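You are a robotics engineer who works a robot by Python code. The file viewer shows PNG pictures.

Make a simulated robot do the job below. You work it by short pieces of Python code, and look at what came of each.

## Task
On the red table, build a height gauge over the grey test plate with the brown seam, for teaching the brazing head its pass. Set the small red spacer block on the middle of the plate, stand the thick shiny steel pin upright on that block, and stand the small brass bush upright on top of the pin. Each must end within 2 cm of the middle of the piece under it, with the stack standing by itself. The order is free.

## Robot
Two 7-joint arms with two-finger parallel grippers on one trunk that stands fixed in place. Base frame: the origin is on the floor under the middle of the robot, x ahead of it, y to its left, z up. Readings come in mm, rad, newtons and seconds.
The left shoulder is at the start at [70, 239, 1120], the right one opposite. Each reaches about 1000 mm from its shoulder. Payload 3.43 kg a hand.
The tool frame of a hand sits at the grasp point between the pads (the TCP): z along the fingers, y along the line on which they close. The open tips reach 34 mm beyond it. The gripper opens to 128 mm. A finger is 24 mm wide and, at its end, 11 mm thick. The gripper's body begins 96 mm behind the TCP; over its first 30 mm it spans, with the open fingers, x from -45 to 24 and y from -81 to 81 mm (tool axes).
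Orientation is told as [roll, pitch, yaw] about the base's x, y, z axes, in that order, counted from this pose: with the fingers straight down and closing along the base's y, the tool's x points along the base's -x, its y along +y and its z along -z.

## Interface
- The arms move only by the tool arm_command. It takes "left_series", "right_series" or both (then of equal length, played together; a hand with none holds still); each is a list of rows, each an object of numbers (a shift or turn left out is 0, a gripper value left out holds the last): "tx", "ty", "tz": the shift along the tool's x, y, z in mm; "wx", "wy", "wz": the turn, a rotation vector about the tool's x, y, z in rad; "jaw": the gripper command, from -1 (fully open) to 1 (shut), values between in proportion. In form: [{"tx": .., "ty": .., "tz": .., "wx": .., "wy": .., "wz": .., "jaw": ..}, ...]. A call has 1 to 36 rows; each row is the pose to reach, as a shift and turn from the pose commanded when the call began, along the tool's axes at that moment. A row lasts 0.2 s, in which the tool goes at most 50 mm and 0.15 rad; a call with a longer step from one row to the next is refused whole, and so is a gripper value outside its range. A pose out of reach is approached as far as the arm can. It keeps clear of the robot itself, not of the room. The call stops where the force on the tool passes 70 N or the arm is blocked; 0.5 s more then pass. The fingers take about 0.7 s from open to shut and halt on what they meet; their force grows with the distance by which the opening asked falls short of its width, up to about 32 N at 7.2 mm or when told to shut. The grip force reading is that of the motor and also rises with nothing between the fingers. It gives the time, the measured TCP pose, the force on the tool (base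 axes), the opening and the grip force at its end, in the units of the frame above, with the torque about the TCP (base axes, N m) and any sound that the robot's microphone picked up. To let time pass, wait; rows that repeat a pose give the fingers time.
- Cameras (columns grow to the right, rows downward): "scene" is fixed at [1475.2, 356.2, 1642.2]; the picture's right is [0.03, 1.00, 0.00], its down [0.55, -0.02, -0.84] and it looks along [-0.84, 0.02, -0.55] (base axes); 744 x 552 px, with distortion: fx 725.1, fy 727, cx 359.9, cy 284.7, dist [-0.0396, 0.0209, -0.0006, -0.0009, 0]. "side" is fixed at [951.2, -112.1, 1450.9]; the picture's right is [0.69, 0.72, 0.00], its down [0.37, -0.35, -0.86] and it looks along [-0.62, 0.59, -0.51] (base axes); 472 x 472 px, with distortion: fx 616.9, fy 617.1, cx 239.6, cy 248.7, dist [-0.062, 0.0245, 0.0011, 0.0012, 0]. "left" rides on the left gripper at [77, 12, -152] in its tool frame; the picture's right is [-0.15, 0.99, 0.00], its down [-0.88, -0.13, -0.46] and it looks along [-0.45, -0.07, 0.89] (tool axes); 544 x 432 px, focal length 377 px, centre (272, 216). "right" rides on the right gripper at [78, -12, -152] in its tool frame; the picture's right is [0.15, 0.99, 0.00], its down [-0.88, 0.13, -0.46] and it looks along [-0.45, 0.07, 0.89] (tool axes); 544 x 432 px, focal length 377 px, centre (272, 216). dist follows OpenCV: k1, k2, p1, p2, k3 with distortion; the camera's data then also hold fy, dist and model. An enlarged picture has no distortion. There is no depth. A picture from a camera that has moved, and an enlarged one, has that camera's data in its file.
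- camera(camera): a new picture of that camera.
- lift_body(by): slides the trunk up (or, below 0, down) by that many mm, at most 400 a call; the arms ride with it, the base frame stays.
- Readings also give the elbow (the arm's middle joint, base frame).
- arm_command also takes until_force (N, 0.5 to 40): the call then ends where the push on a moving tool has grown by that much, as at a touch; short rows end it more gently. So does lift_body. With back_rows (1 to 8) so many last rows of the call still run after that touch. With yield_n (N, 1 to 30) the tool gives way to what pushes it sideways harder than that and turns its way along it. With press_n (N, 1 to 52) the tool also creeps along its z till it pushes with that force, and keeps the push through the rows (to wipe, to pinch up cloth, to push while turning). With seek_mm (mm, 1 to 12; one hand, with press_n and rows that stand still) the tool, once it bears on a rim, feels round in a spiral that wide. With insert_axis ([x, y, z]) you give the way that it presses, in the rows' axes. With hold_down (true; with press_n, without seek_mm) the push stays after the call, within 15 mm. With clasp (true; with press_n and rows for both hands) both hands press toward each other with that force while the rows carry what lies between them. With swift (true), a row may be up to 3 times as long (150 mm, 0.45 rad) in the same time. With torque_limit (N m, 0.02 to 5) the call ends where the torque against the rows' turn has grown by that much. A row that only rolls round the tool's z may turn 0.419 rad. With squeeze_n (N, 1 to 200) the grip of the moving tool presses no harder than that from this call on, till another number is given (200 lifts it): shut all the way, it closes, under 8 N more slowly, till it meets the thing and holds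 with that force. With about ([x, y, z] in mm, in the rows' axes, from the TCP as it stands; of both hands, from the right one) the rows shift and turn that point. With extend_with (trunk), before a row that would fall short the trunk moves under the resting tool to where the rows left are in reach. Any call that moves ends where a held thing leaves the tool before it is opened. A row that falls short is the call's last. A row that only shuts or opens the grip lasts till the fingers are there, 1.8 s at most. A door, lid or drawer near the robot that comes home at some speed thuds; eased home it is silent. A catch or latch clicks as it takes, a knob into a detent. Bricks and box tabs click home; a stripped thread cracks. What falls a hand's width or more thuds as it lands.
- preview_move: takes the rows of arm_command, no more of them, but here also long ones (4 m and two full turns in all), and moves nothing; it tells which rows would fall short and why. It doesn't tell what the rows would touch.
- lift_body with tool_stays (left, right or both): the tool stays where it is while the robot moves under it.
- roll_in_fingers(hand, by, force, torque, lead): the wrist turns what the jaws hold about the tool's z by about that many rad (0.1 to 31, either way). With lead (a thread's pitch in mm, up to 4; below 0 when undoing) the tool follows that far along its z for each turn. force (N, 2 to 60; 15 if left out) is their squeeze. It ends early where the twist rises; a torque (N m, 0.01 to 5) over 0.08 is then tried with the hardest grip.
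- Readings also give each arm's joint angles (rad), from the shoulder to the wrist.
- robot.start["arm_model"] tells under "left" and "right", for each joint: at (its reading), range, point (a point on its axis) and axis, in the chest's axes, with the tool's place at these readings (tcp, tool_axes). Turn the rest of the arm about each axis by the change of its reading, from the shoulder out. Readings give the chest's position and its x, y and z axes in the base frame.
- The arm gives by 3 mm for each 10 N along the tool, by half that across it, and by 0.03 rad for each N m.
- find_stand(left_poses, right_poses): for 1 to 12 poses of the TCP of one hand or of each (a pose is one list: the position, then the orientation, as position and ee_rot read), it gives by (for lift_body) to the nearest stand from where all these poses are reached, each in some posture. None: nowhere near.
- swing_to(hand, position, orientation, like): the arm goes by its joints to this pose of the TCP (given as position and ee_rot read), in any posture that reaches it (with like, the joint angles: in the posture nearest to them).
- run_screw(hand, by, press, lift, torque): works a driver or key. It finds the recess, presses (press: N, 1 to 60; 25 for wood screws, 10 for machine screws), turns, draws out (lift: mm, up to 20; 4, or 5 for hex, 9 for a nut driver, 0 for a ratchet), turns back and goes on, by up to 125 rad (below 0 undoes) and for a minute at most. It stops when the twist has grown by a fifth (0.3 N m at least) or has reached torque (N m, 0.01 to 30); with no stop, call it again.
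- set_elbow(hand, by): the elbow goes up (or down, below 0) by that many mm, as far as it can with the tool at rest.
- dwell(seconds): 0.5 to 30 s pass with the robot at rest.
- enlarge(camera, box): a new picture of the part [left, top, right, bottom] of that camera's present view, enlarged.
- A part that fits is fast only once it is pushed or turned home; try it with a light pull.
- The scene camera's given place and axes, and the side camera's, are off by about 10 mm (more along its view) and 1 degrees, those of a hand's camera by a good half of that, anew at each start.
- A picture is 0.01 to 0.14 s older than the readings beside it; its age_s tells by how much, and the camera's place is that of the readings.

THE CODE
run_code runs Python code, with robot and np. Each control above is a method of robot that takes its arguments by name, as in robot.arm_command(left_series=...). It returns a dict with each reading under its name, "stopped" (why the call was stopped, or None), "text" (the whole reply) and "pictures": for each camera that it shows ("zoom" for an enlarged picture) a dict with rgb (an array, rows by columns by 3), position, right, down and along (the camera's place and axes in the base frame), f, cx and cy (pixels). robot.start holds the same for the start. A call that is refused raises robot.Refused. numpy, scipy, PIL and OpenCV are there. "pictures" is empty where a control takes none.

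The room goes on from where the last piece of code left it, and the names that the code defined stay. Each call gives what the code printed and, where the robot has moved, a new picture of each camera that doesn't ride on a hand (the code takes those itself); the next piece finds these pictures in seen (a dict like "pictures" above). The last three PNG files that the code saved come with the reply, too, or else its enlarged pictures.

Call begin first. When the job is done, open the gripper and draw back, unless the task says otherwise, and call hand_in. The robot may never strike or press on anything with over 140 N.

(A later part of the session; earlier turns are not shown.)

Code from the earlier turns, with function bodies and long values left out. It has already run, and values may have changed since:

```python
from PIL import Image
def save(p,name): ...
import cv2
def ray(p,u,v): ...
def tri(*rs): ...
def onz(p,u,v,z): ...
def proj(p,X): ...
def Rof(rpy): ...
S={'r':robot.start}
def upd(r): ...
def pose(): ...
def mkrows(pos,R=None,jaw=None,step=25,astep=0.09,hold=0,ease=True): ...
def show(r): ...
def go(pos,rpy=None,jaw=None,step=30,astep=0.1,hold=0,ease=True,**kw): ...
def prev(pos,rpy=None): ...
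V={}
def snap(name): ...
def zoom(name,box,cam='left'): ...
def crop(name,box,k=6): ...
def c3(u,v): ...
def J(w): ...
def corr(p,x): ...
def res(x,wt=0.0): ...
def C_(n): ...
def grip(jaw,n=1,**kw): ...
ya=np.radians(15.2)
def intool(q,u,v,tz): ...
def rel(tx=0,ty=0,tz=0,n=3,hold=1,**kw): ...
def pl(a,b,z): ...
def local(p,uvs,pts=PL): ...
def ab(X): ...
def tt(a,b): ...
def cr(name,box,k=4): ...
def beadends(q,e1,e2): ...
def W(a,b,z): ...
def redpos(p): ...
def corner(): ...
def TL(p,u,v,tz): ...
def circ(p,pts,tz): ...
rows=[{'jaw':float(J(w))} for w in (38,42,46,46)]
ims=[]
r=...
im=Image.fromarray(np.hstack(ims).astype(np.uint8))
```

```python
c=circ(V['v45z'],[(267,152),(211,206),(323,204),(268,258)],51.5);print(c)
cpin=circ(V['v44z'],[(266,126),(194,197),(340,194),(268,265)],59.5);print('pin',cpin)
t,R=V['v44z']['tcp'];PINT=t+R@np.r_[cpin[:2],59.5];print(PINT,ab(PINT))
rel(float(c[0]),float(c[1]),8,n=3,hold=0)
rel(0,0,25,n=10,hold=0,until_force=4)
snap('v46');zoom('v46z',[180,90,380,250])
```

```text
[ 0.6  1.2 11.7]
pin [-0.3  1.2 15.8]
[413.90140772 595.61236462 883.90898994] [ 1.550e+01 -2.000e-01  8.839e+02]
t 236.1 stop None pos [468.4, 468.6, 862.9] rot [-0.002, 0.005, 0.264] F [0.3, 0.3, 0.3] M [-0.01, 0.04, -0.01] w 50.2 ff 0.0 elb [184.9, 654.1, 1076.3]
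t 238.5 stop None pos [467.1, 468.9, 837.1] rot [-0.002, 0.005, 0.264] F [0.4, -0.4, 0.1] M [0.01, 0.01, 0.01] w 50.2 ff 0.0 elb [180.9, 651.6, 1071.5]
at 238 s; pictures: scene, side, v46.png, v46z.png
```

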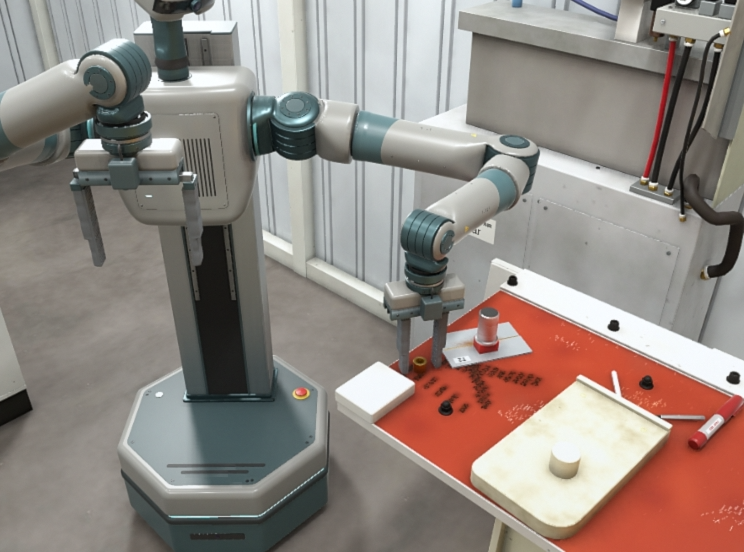

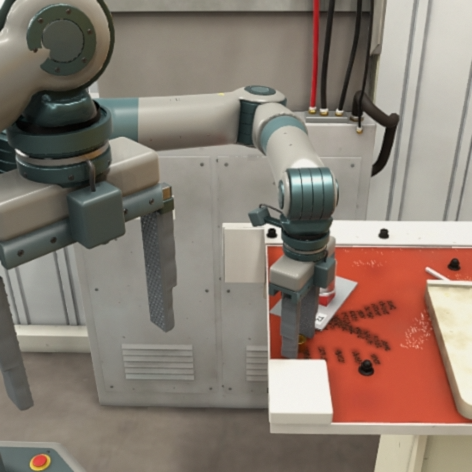

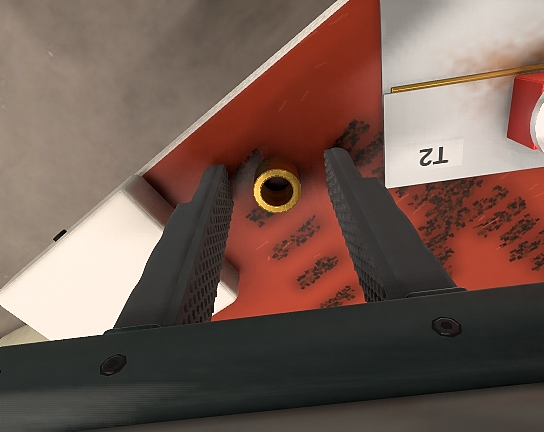

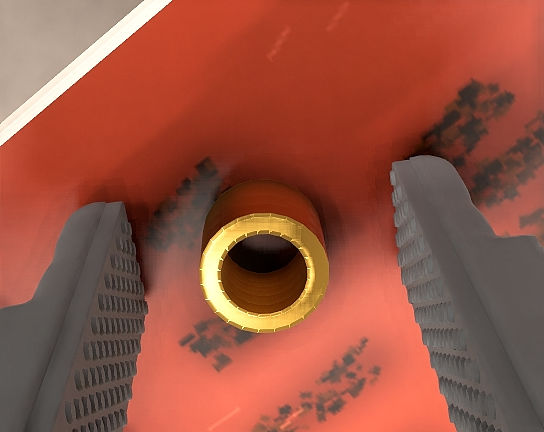

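```python
grip(1,6,squeeze_n=12)
rel(0,0,-20,n=5,hold=0)
snap('v47');zoom('v47z',[180,90,380,250])
assert 20<S['r']['left_width']<26
go([468,469,960],[0,0,ya],step=22)
go([PINT[0]-0.5,PINT[1],960],[0,0,ya],step=20,hold=1)
p=pose()[0]
rel(0,0,float(p[2]-931),n=8,hold=2)
snap('v48');zoom('v48z',[180,90,380,250]);zoom('s48',[425,280,545,380],'scene');zoom('d48',[270,230,370,330],'side')
```

```text
t 242.1 stop None pos [467.1, 468.5, 837.2] rot [-0.002, 0.004, 0.264] F [0.0, -0.7, 0.7] M [-0.01, 0.02, -0.02] w 22.7 ff 9.8 elb [180.9, 651.6, 1071.5]
t 243.7 stop None pos [467.5, 469.5, 857.0] rot [0.0, 0.004, 0.262] F [0.6, -0.6, -0.2] M [-0.02, 0.03, -0.02] w 22.7 ff 9.5 elb [180.5, 653.9, 1073.7]
t 245.9 stop None pos [468.6, 469.0, 960.5] rot [-0.003, 0.003, 0.264] F [-0.1, -0.3, -0.4] M [0.01, -0.01, -0.01] w 22.7 ff 10.1 elb [199.2, 650.0, 1096.0]
t 249.5 stop None pos [412.9, 595.3, 960.5] rot [0.004, -0.004, 0.267] F [0.3, 0.5, -0.3] M [-0.02, 0.01, -0.01] w 22.7 ff 10.0 elb [88.0, 666.4, 1127.1]
t 252.1 stop None pos [412.6, 596.4, 931.2] rot [0.003, -0.009, 0.268] F [0.0, 0.1, -1.6] M [0.02, -0.02, 0.03] w 22.7 ff 9.8 elb [79.0, 668.2, 1127.0]
at 252 s; pictures: scene, side, v48z.png, s48.png, d48.png
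```

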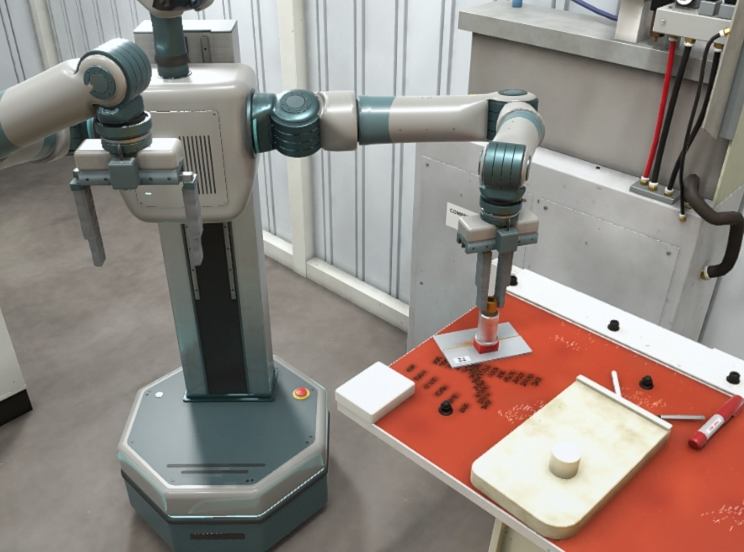

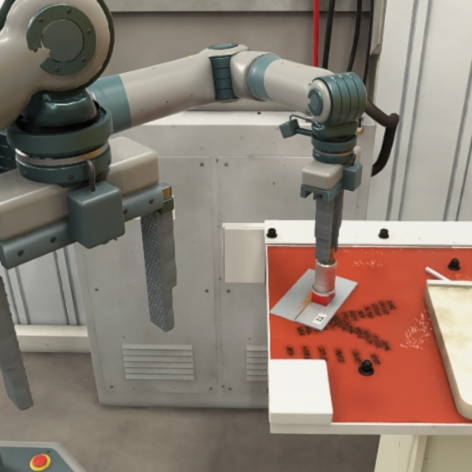

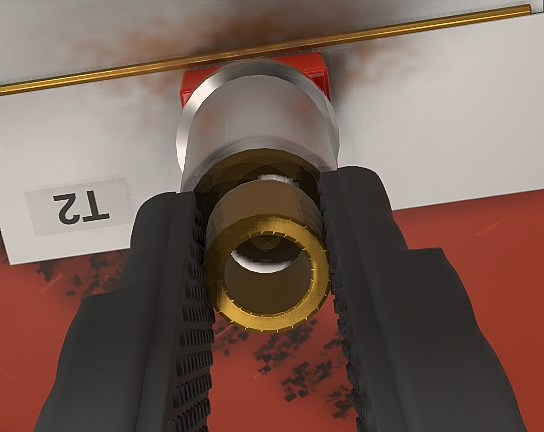

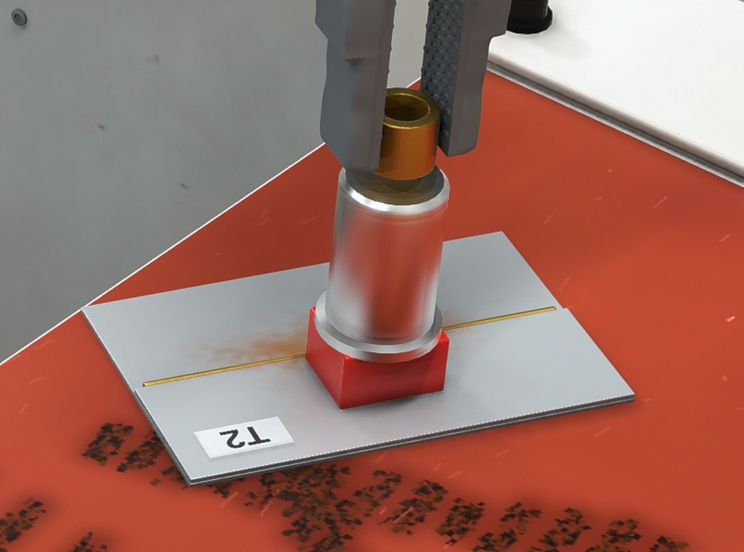

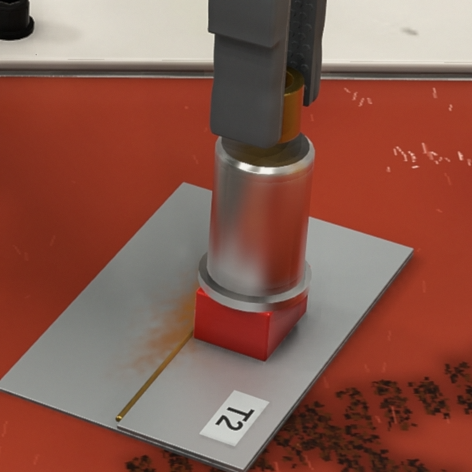

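```python
rel(0,-0.8,4,n=4,hold=2)
r=rel(0,0,8,n=18,hold=0,until_force=1.8)
r=upd(robot.dwell(seconds=1));show(r);print(r['left_mean force'])
zoom('s49',[465,280,525,340],'scene');zoom('d49',[300,230,360,290],'side')
```

```text
t 254.2 stop None pos [413.3, 595.3, 926.4] rot [0.005, -0.009, 0.268] F [-0.7, -0.3, -0.1] M [0.01, -0.01, -0.03] w 22.7 ff 9.9 elb [79.0, 668.2, 1127.0]
t 256.2 stop stopped in row 8 (left hand): the force on the tool changed by as much as was asked; the commanded pose now lies on the row's line, as far along as the tool got pos [414.7, 594.0, 925.2] rot [-0.003, -0.004, 0.265] F [-0.6, -0.4, 0.6] M [0.02, 0.02, -0.01] w 22.7 ff 9.6 elb [82.3, 669.0, 1127.2]
t 257.2 stop None pos [414.5, 593.8, 925.3] rot [0.004, -0.002, 0.265] F [0.4, -0.1, 0.8] M [-0.01, 0.02, -0.01] w 22.7 ff 8.8 elb [79.2, 670.2, 1129.0]
[0.08, -0.16, 0.47]
at 257 s; pictures: scene, side, s49.png, d49.png
```

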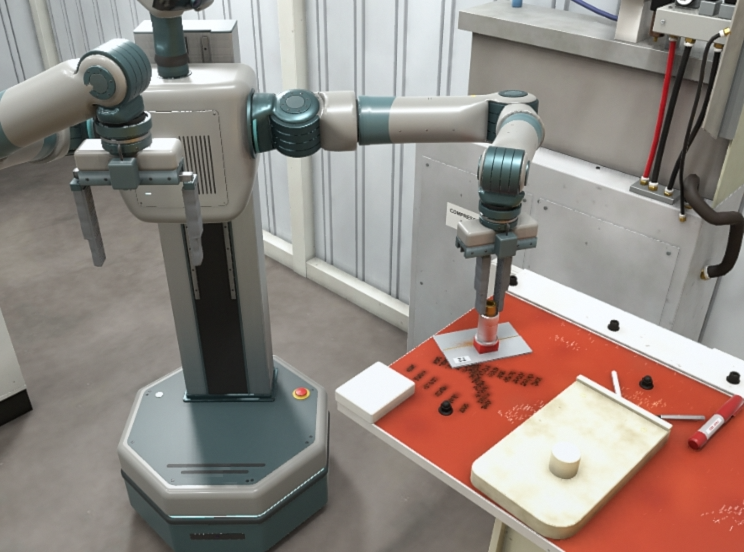

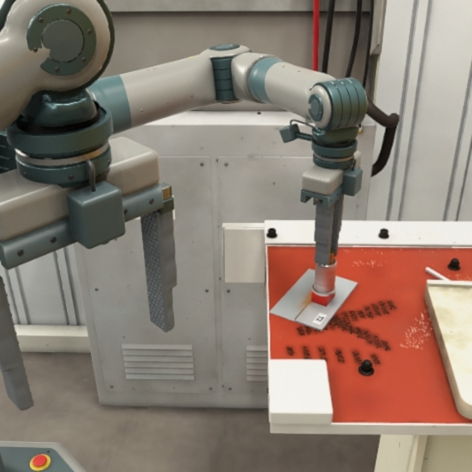

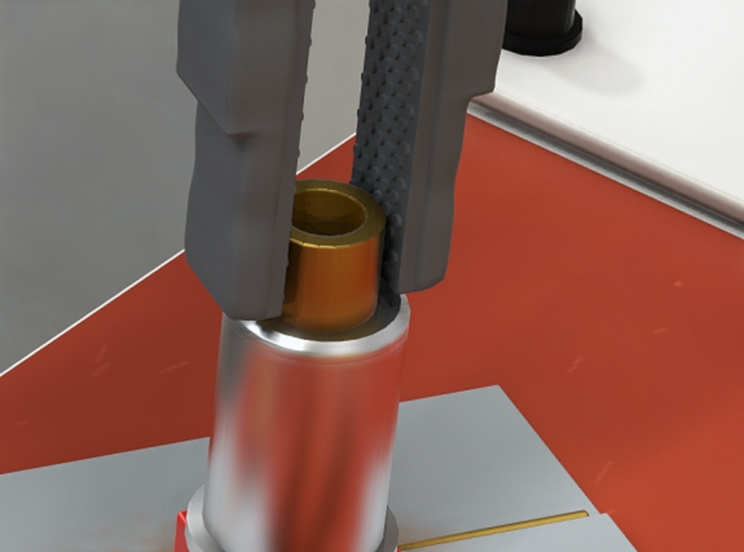

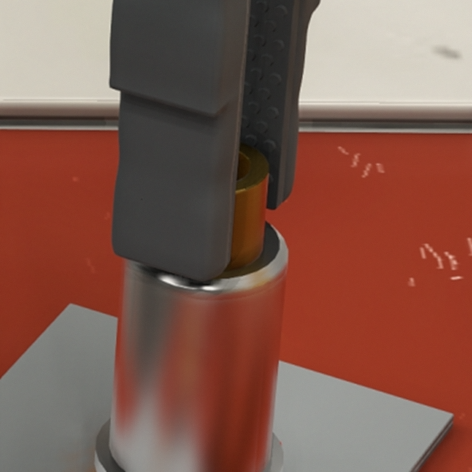

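```python
rows=[{'jaw':float(J(w))} for w in (26,30,34,34)]
r=upd(robot.arm_command(left_series=rows));show(r)
ims=[]
for i in range(4):
    a,b=corner();print(S['r']['time_s'],redpos(a),S['r']['left_force'])
    ims.append(np.vstack([a['rgb'][50:380,160:340],b['rgb'][80:420,290:470]]))
    r=upd(robot.dwell(seconds=2.0))
im=Image.fromarray(np.hstack(ims).astype(np.uint8));im.resize((im.width*2,im.height*2),Image.BICUBIC).save('seq.png')
```

```text
t 258.1 stop None pos [414.7, 594.4, 925.4] rot [-0.001, -0.007, 0.264] F [-0.9, -0.1, 0.5] M [0.02, -0.02, 0.01] w 33.9 ff 0.1 elb [80.8, 669.5, 1127.8]
258.1 (194, 359, 260.9) [-0.9, -0.1, 0.5]
260.1 (194, 359, 261.0) [0.3, -1.0, 0.3]
262.1 (194, 359, 260.7) [-0.7, 0.5, -0.2]
264.1 (194, 359, 261.0) [0.1, 0.0, -0.4]
at 266 s; pictures: scene, side, seq.png
```

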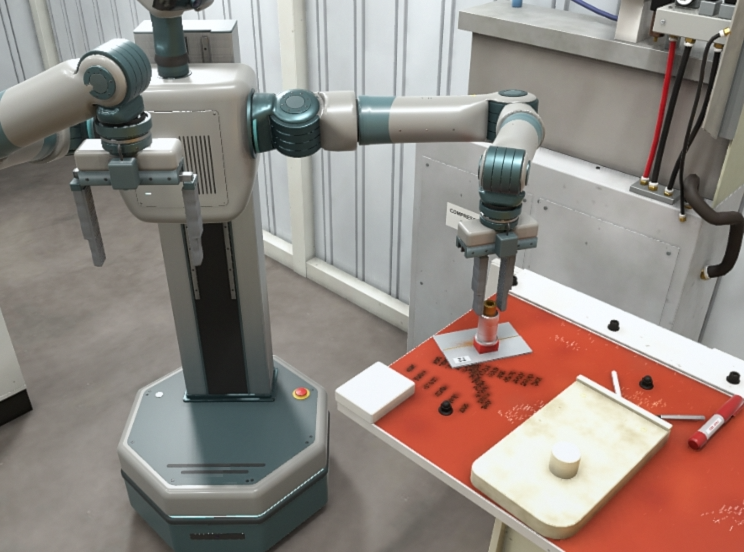

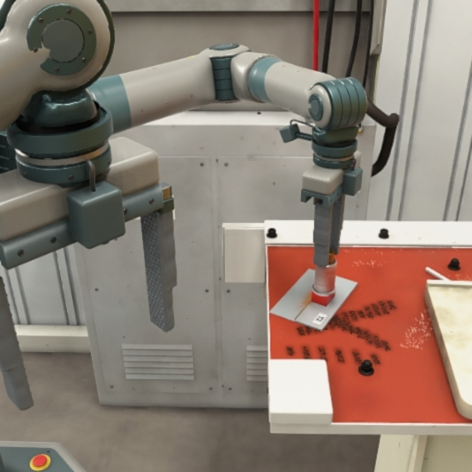

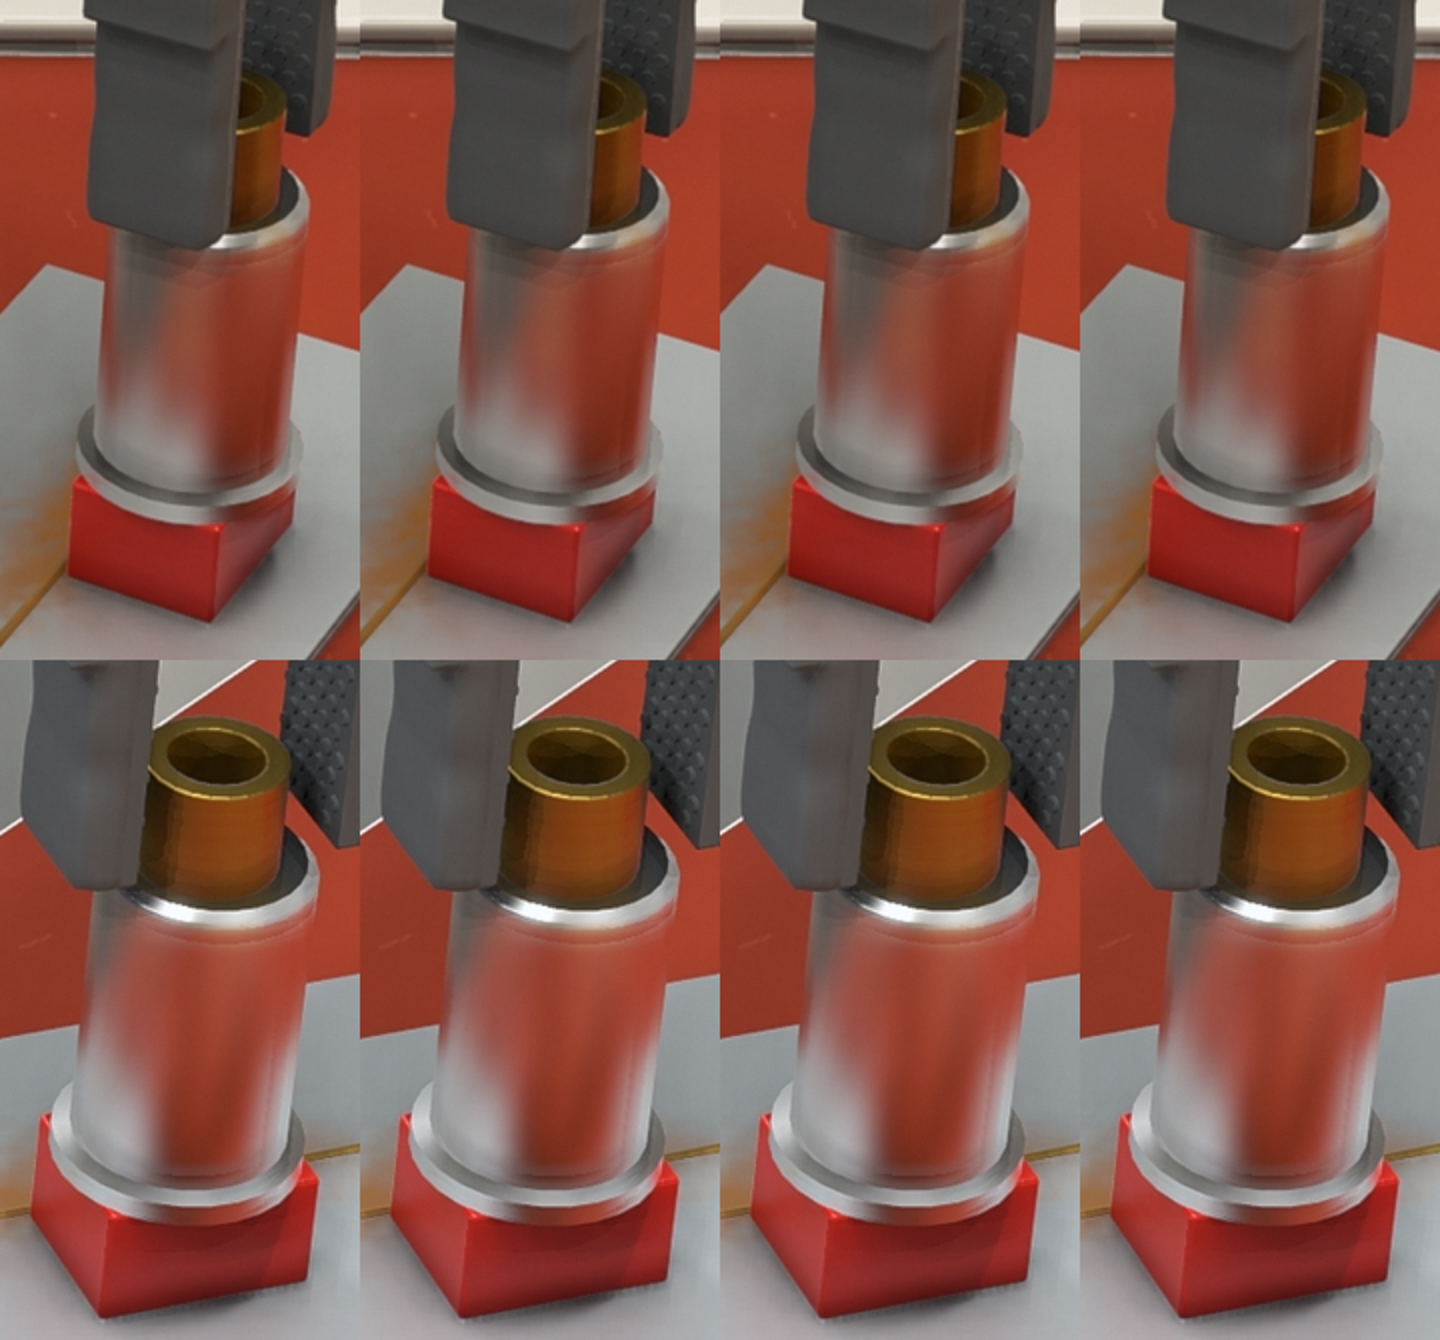

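```python
grip(-1,4)
rel(0,0,-60,n=8,hold=1)
snap('v50')
go([448,576,1075],[0,0,0],step=25)
zoom('s50',[425,280,545,380],'scene');zoom('d50',[270,230,370,330],'side')
r=upd(robot.dwell(seconds=30));show(r)
zoom('s51',[425,280,545,380],'scene');zoom('d51',[270,230,370,330],'side')
for x,y,bx in (('s50','s51',(slice(80,420),slice(290,470))),('d50','d51',(slice(50,380),slice(170,340)))):
    A_=cv2.cvtColor(V[x]['rgb'][bx].astype(np.uint8),cv2.COLOR_RGB2GRAY).astype(np.float32);B_=cv2.cvtColor(V[y]['rgb'][bx].astype(np.uint8),cv2.COLOR_RGB2GRAY).astype(np.float32)
    print(cv2.phaseCorrelate(A_,B_)[0],np.abs(A_-B_).mean(),np.percentile(np.abs(A_-B_),99.5))
save(V['v50'],'v50.png')
```

```text
t 267.7 stop None pos [414.4, 594.5, 925.5] rot [-0.003, -0.005, 0.264] F [-0.2, -0.1, -0.4] M [0.0, -0.01, 0.02] w 128.0 ff 0.0 elb [83.4, 667.6, 1128.2]
t 269.9 stop None pos [414.5, 594.2, 984.8] rot [-0.003, -0.005, 0.264] F [-0.4, 0.0, -0.8] M [0.04, -0.01, -0.01] w 128.0 ff 0.0 elb [91.4, 667.4, 1127.0]
t 272.0 stop None pos [448.1, 576.2, 1074.6] rot [0.005, 0.002, 0.004] F [0.0, 0.3, 0.2] M [0.0, -0.04, 0.02] w 128.0 ff 0.0 elb [150.5, 658.7, 1160.2]
t 302.0 stop None pos [448.1, 576.2, 1074.6] rot [0.005, 0.002, 0.004] F [0.1, 0.5, -0.3] M [0.01, 0.01, -0.03] w 128.0 ff 0.1 elb [150.5, 658.7, 1160.2]
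(-0.005791291612339933, -0.0008407680474249446) 0.7669608 3.0
(-0.008792170683292966, 0.010089090845127657) 0.7709626 3.0
at 302 s; pictures: scene, side, s51.png, d51.png, v50.png
```

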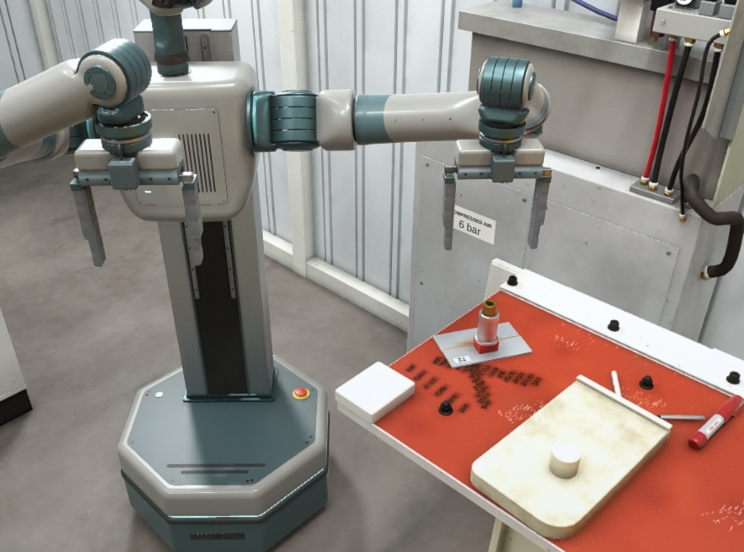

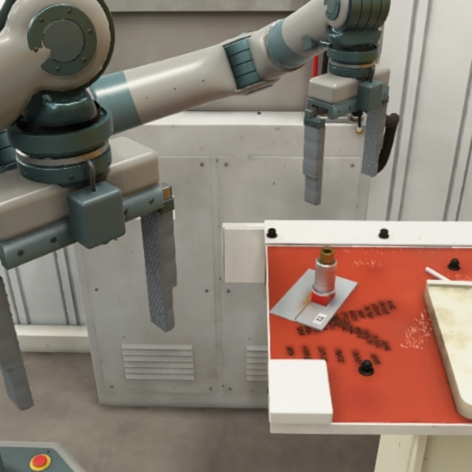

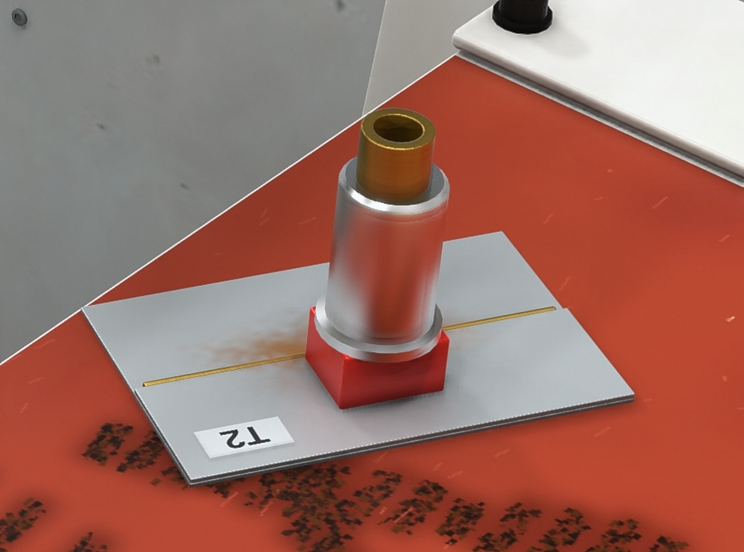

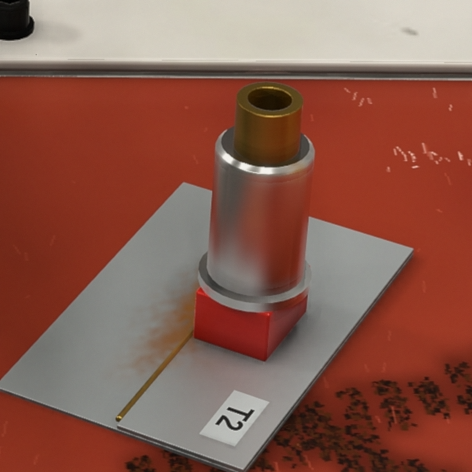

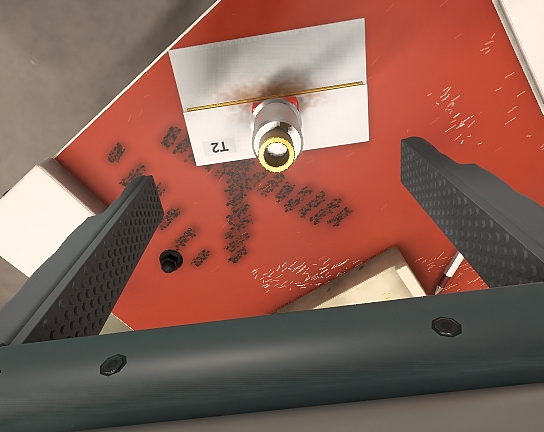

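```python
bl=tt((340,408),(265,360))[0];br=tt((444,390),(306,312))[0];bb=tt((305,357),(194,338))[0]
print(bl,br,bb,'block centre',(br+bb)/2)
print('pin top',tt((394,180),(265,147)))
print('bush top',tt((399,128),(269.5,99)))
```

```text
[ 29.8 -18.1 802.7] [ 29.9  19.9 801.6] [ 6.000e-01 -1.820e+01  8.023e+02] block centre [ 15.25   0.85 801.95]
pin top (array([ 1.640e+01, -6.000e-01,  8.835e+02]), [0.3, 0.3])
bush top (array([ 17. ,  -1.3, 904.7]), [0.3, 0.3])
at 302 s; pictures: none, as the robot has not moved
```

Request:
hand_in()

```text
Handed in.
```

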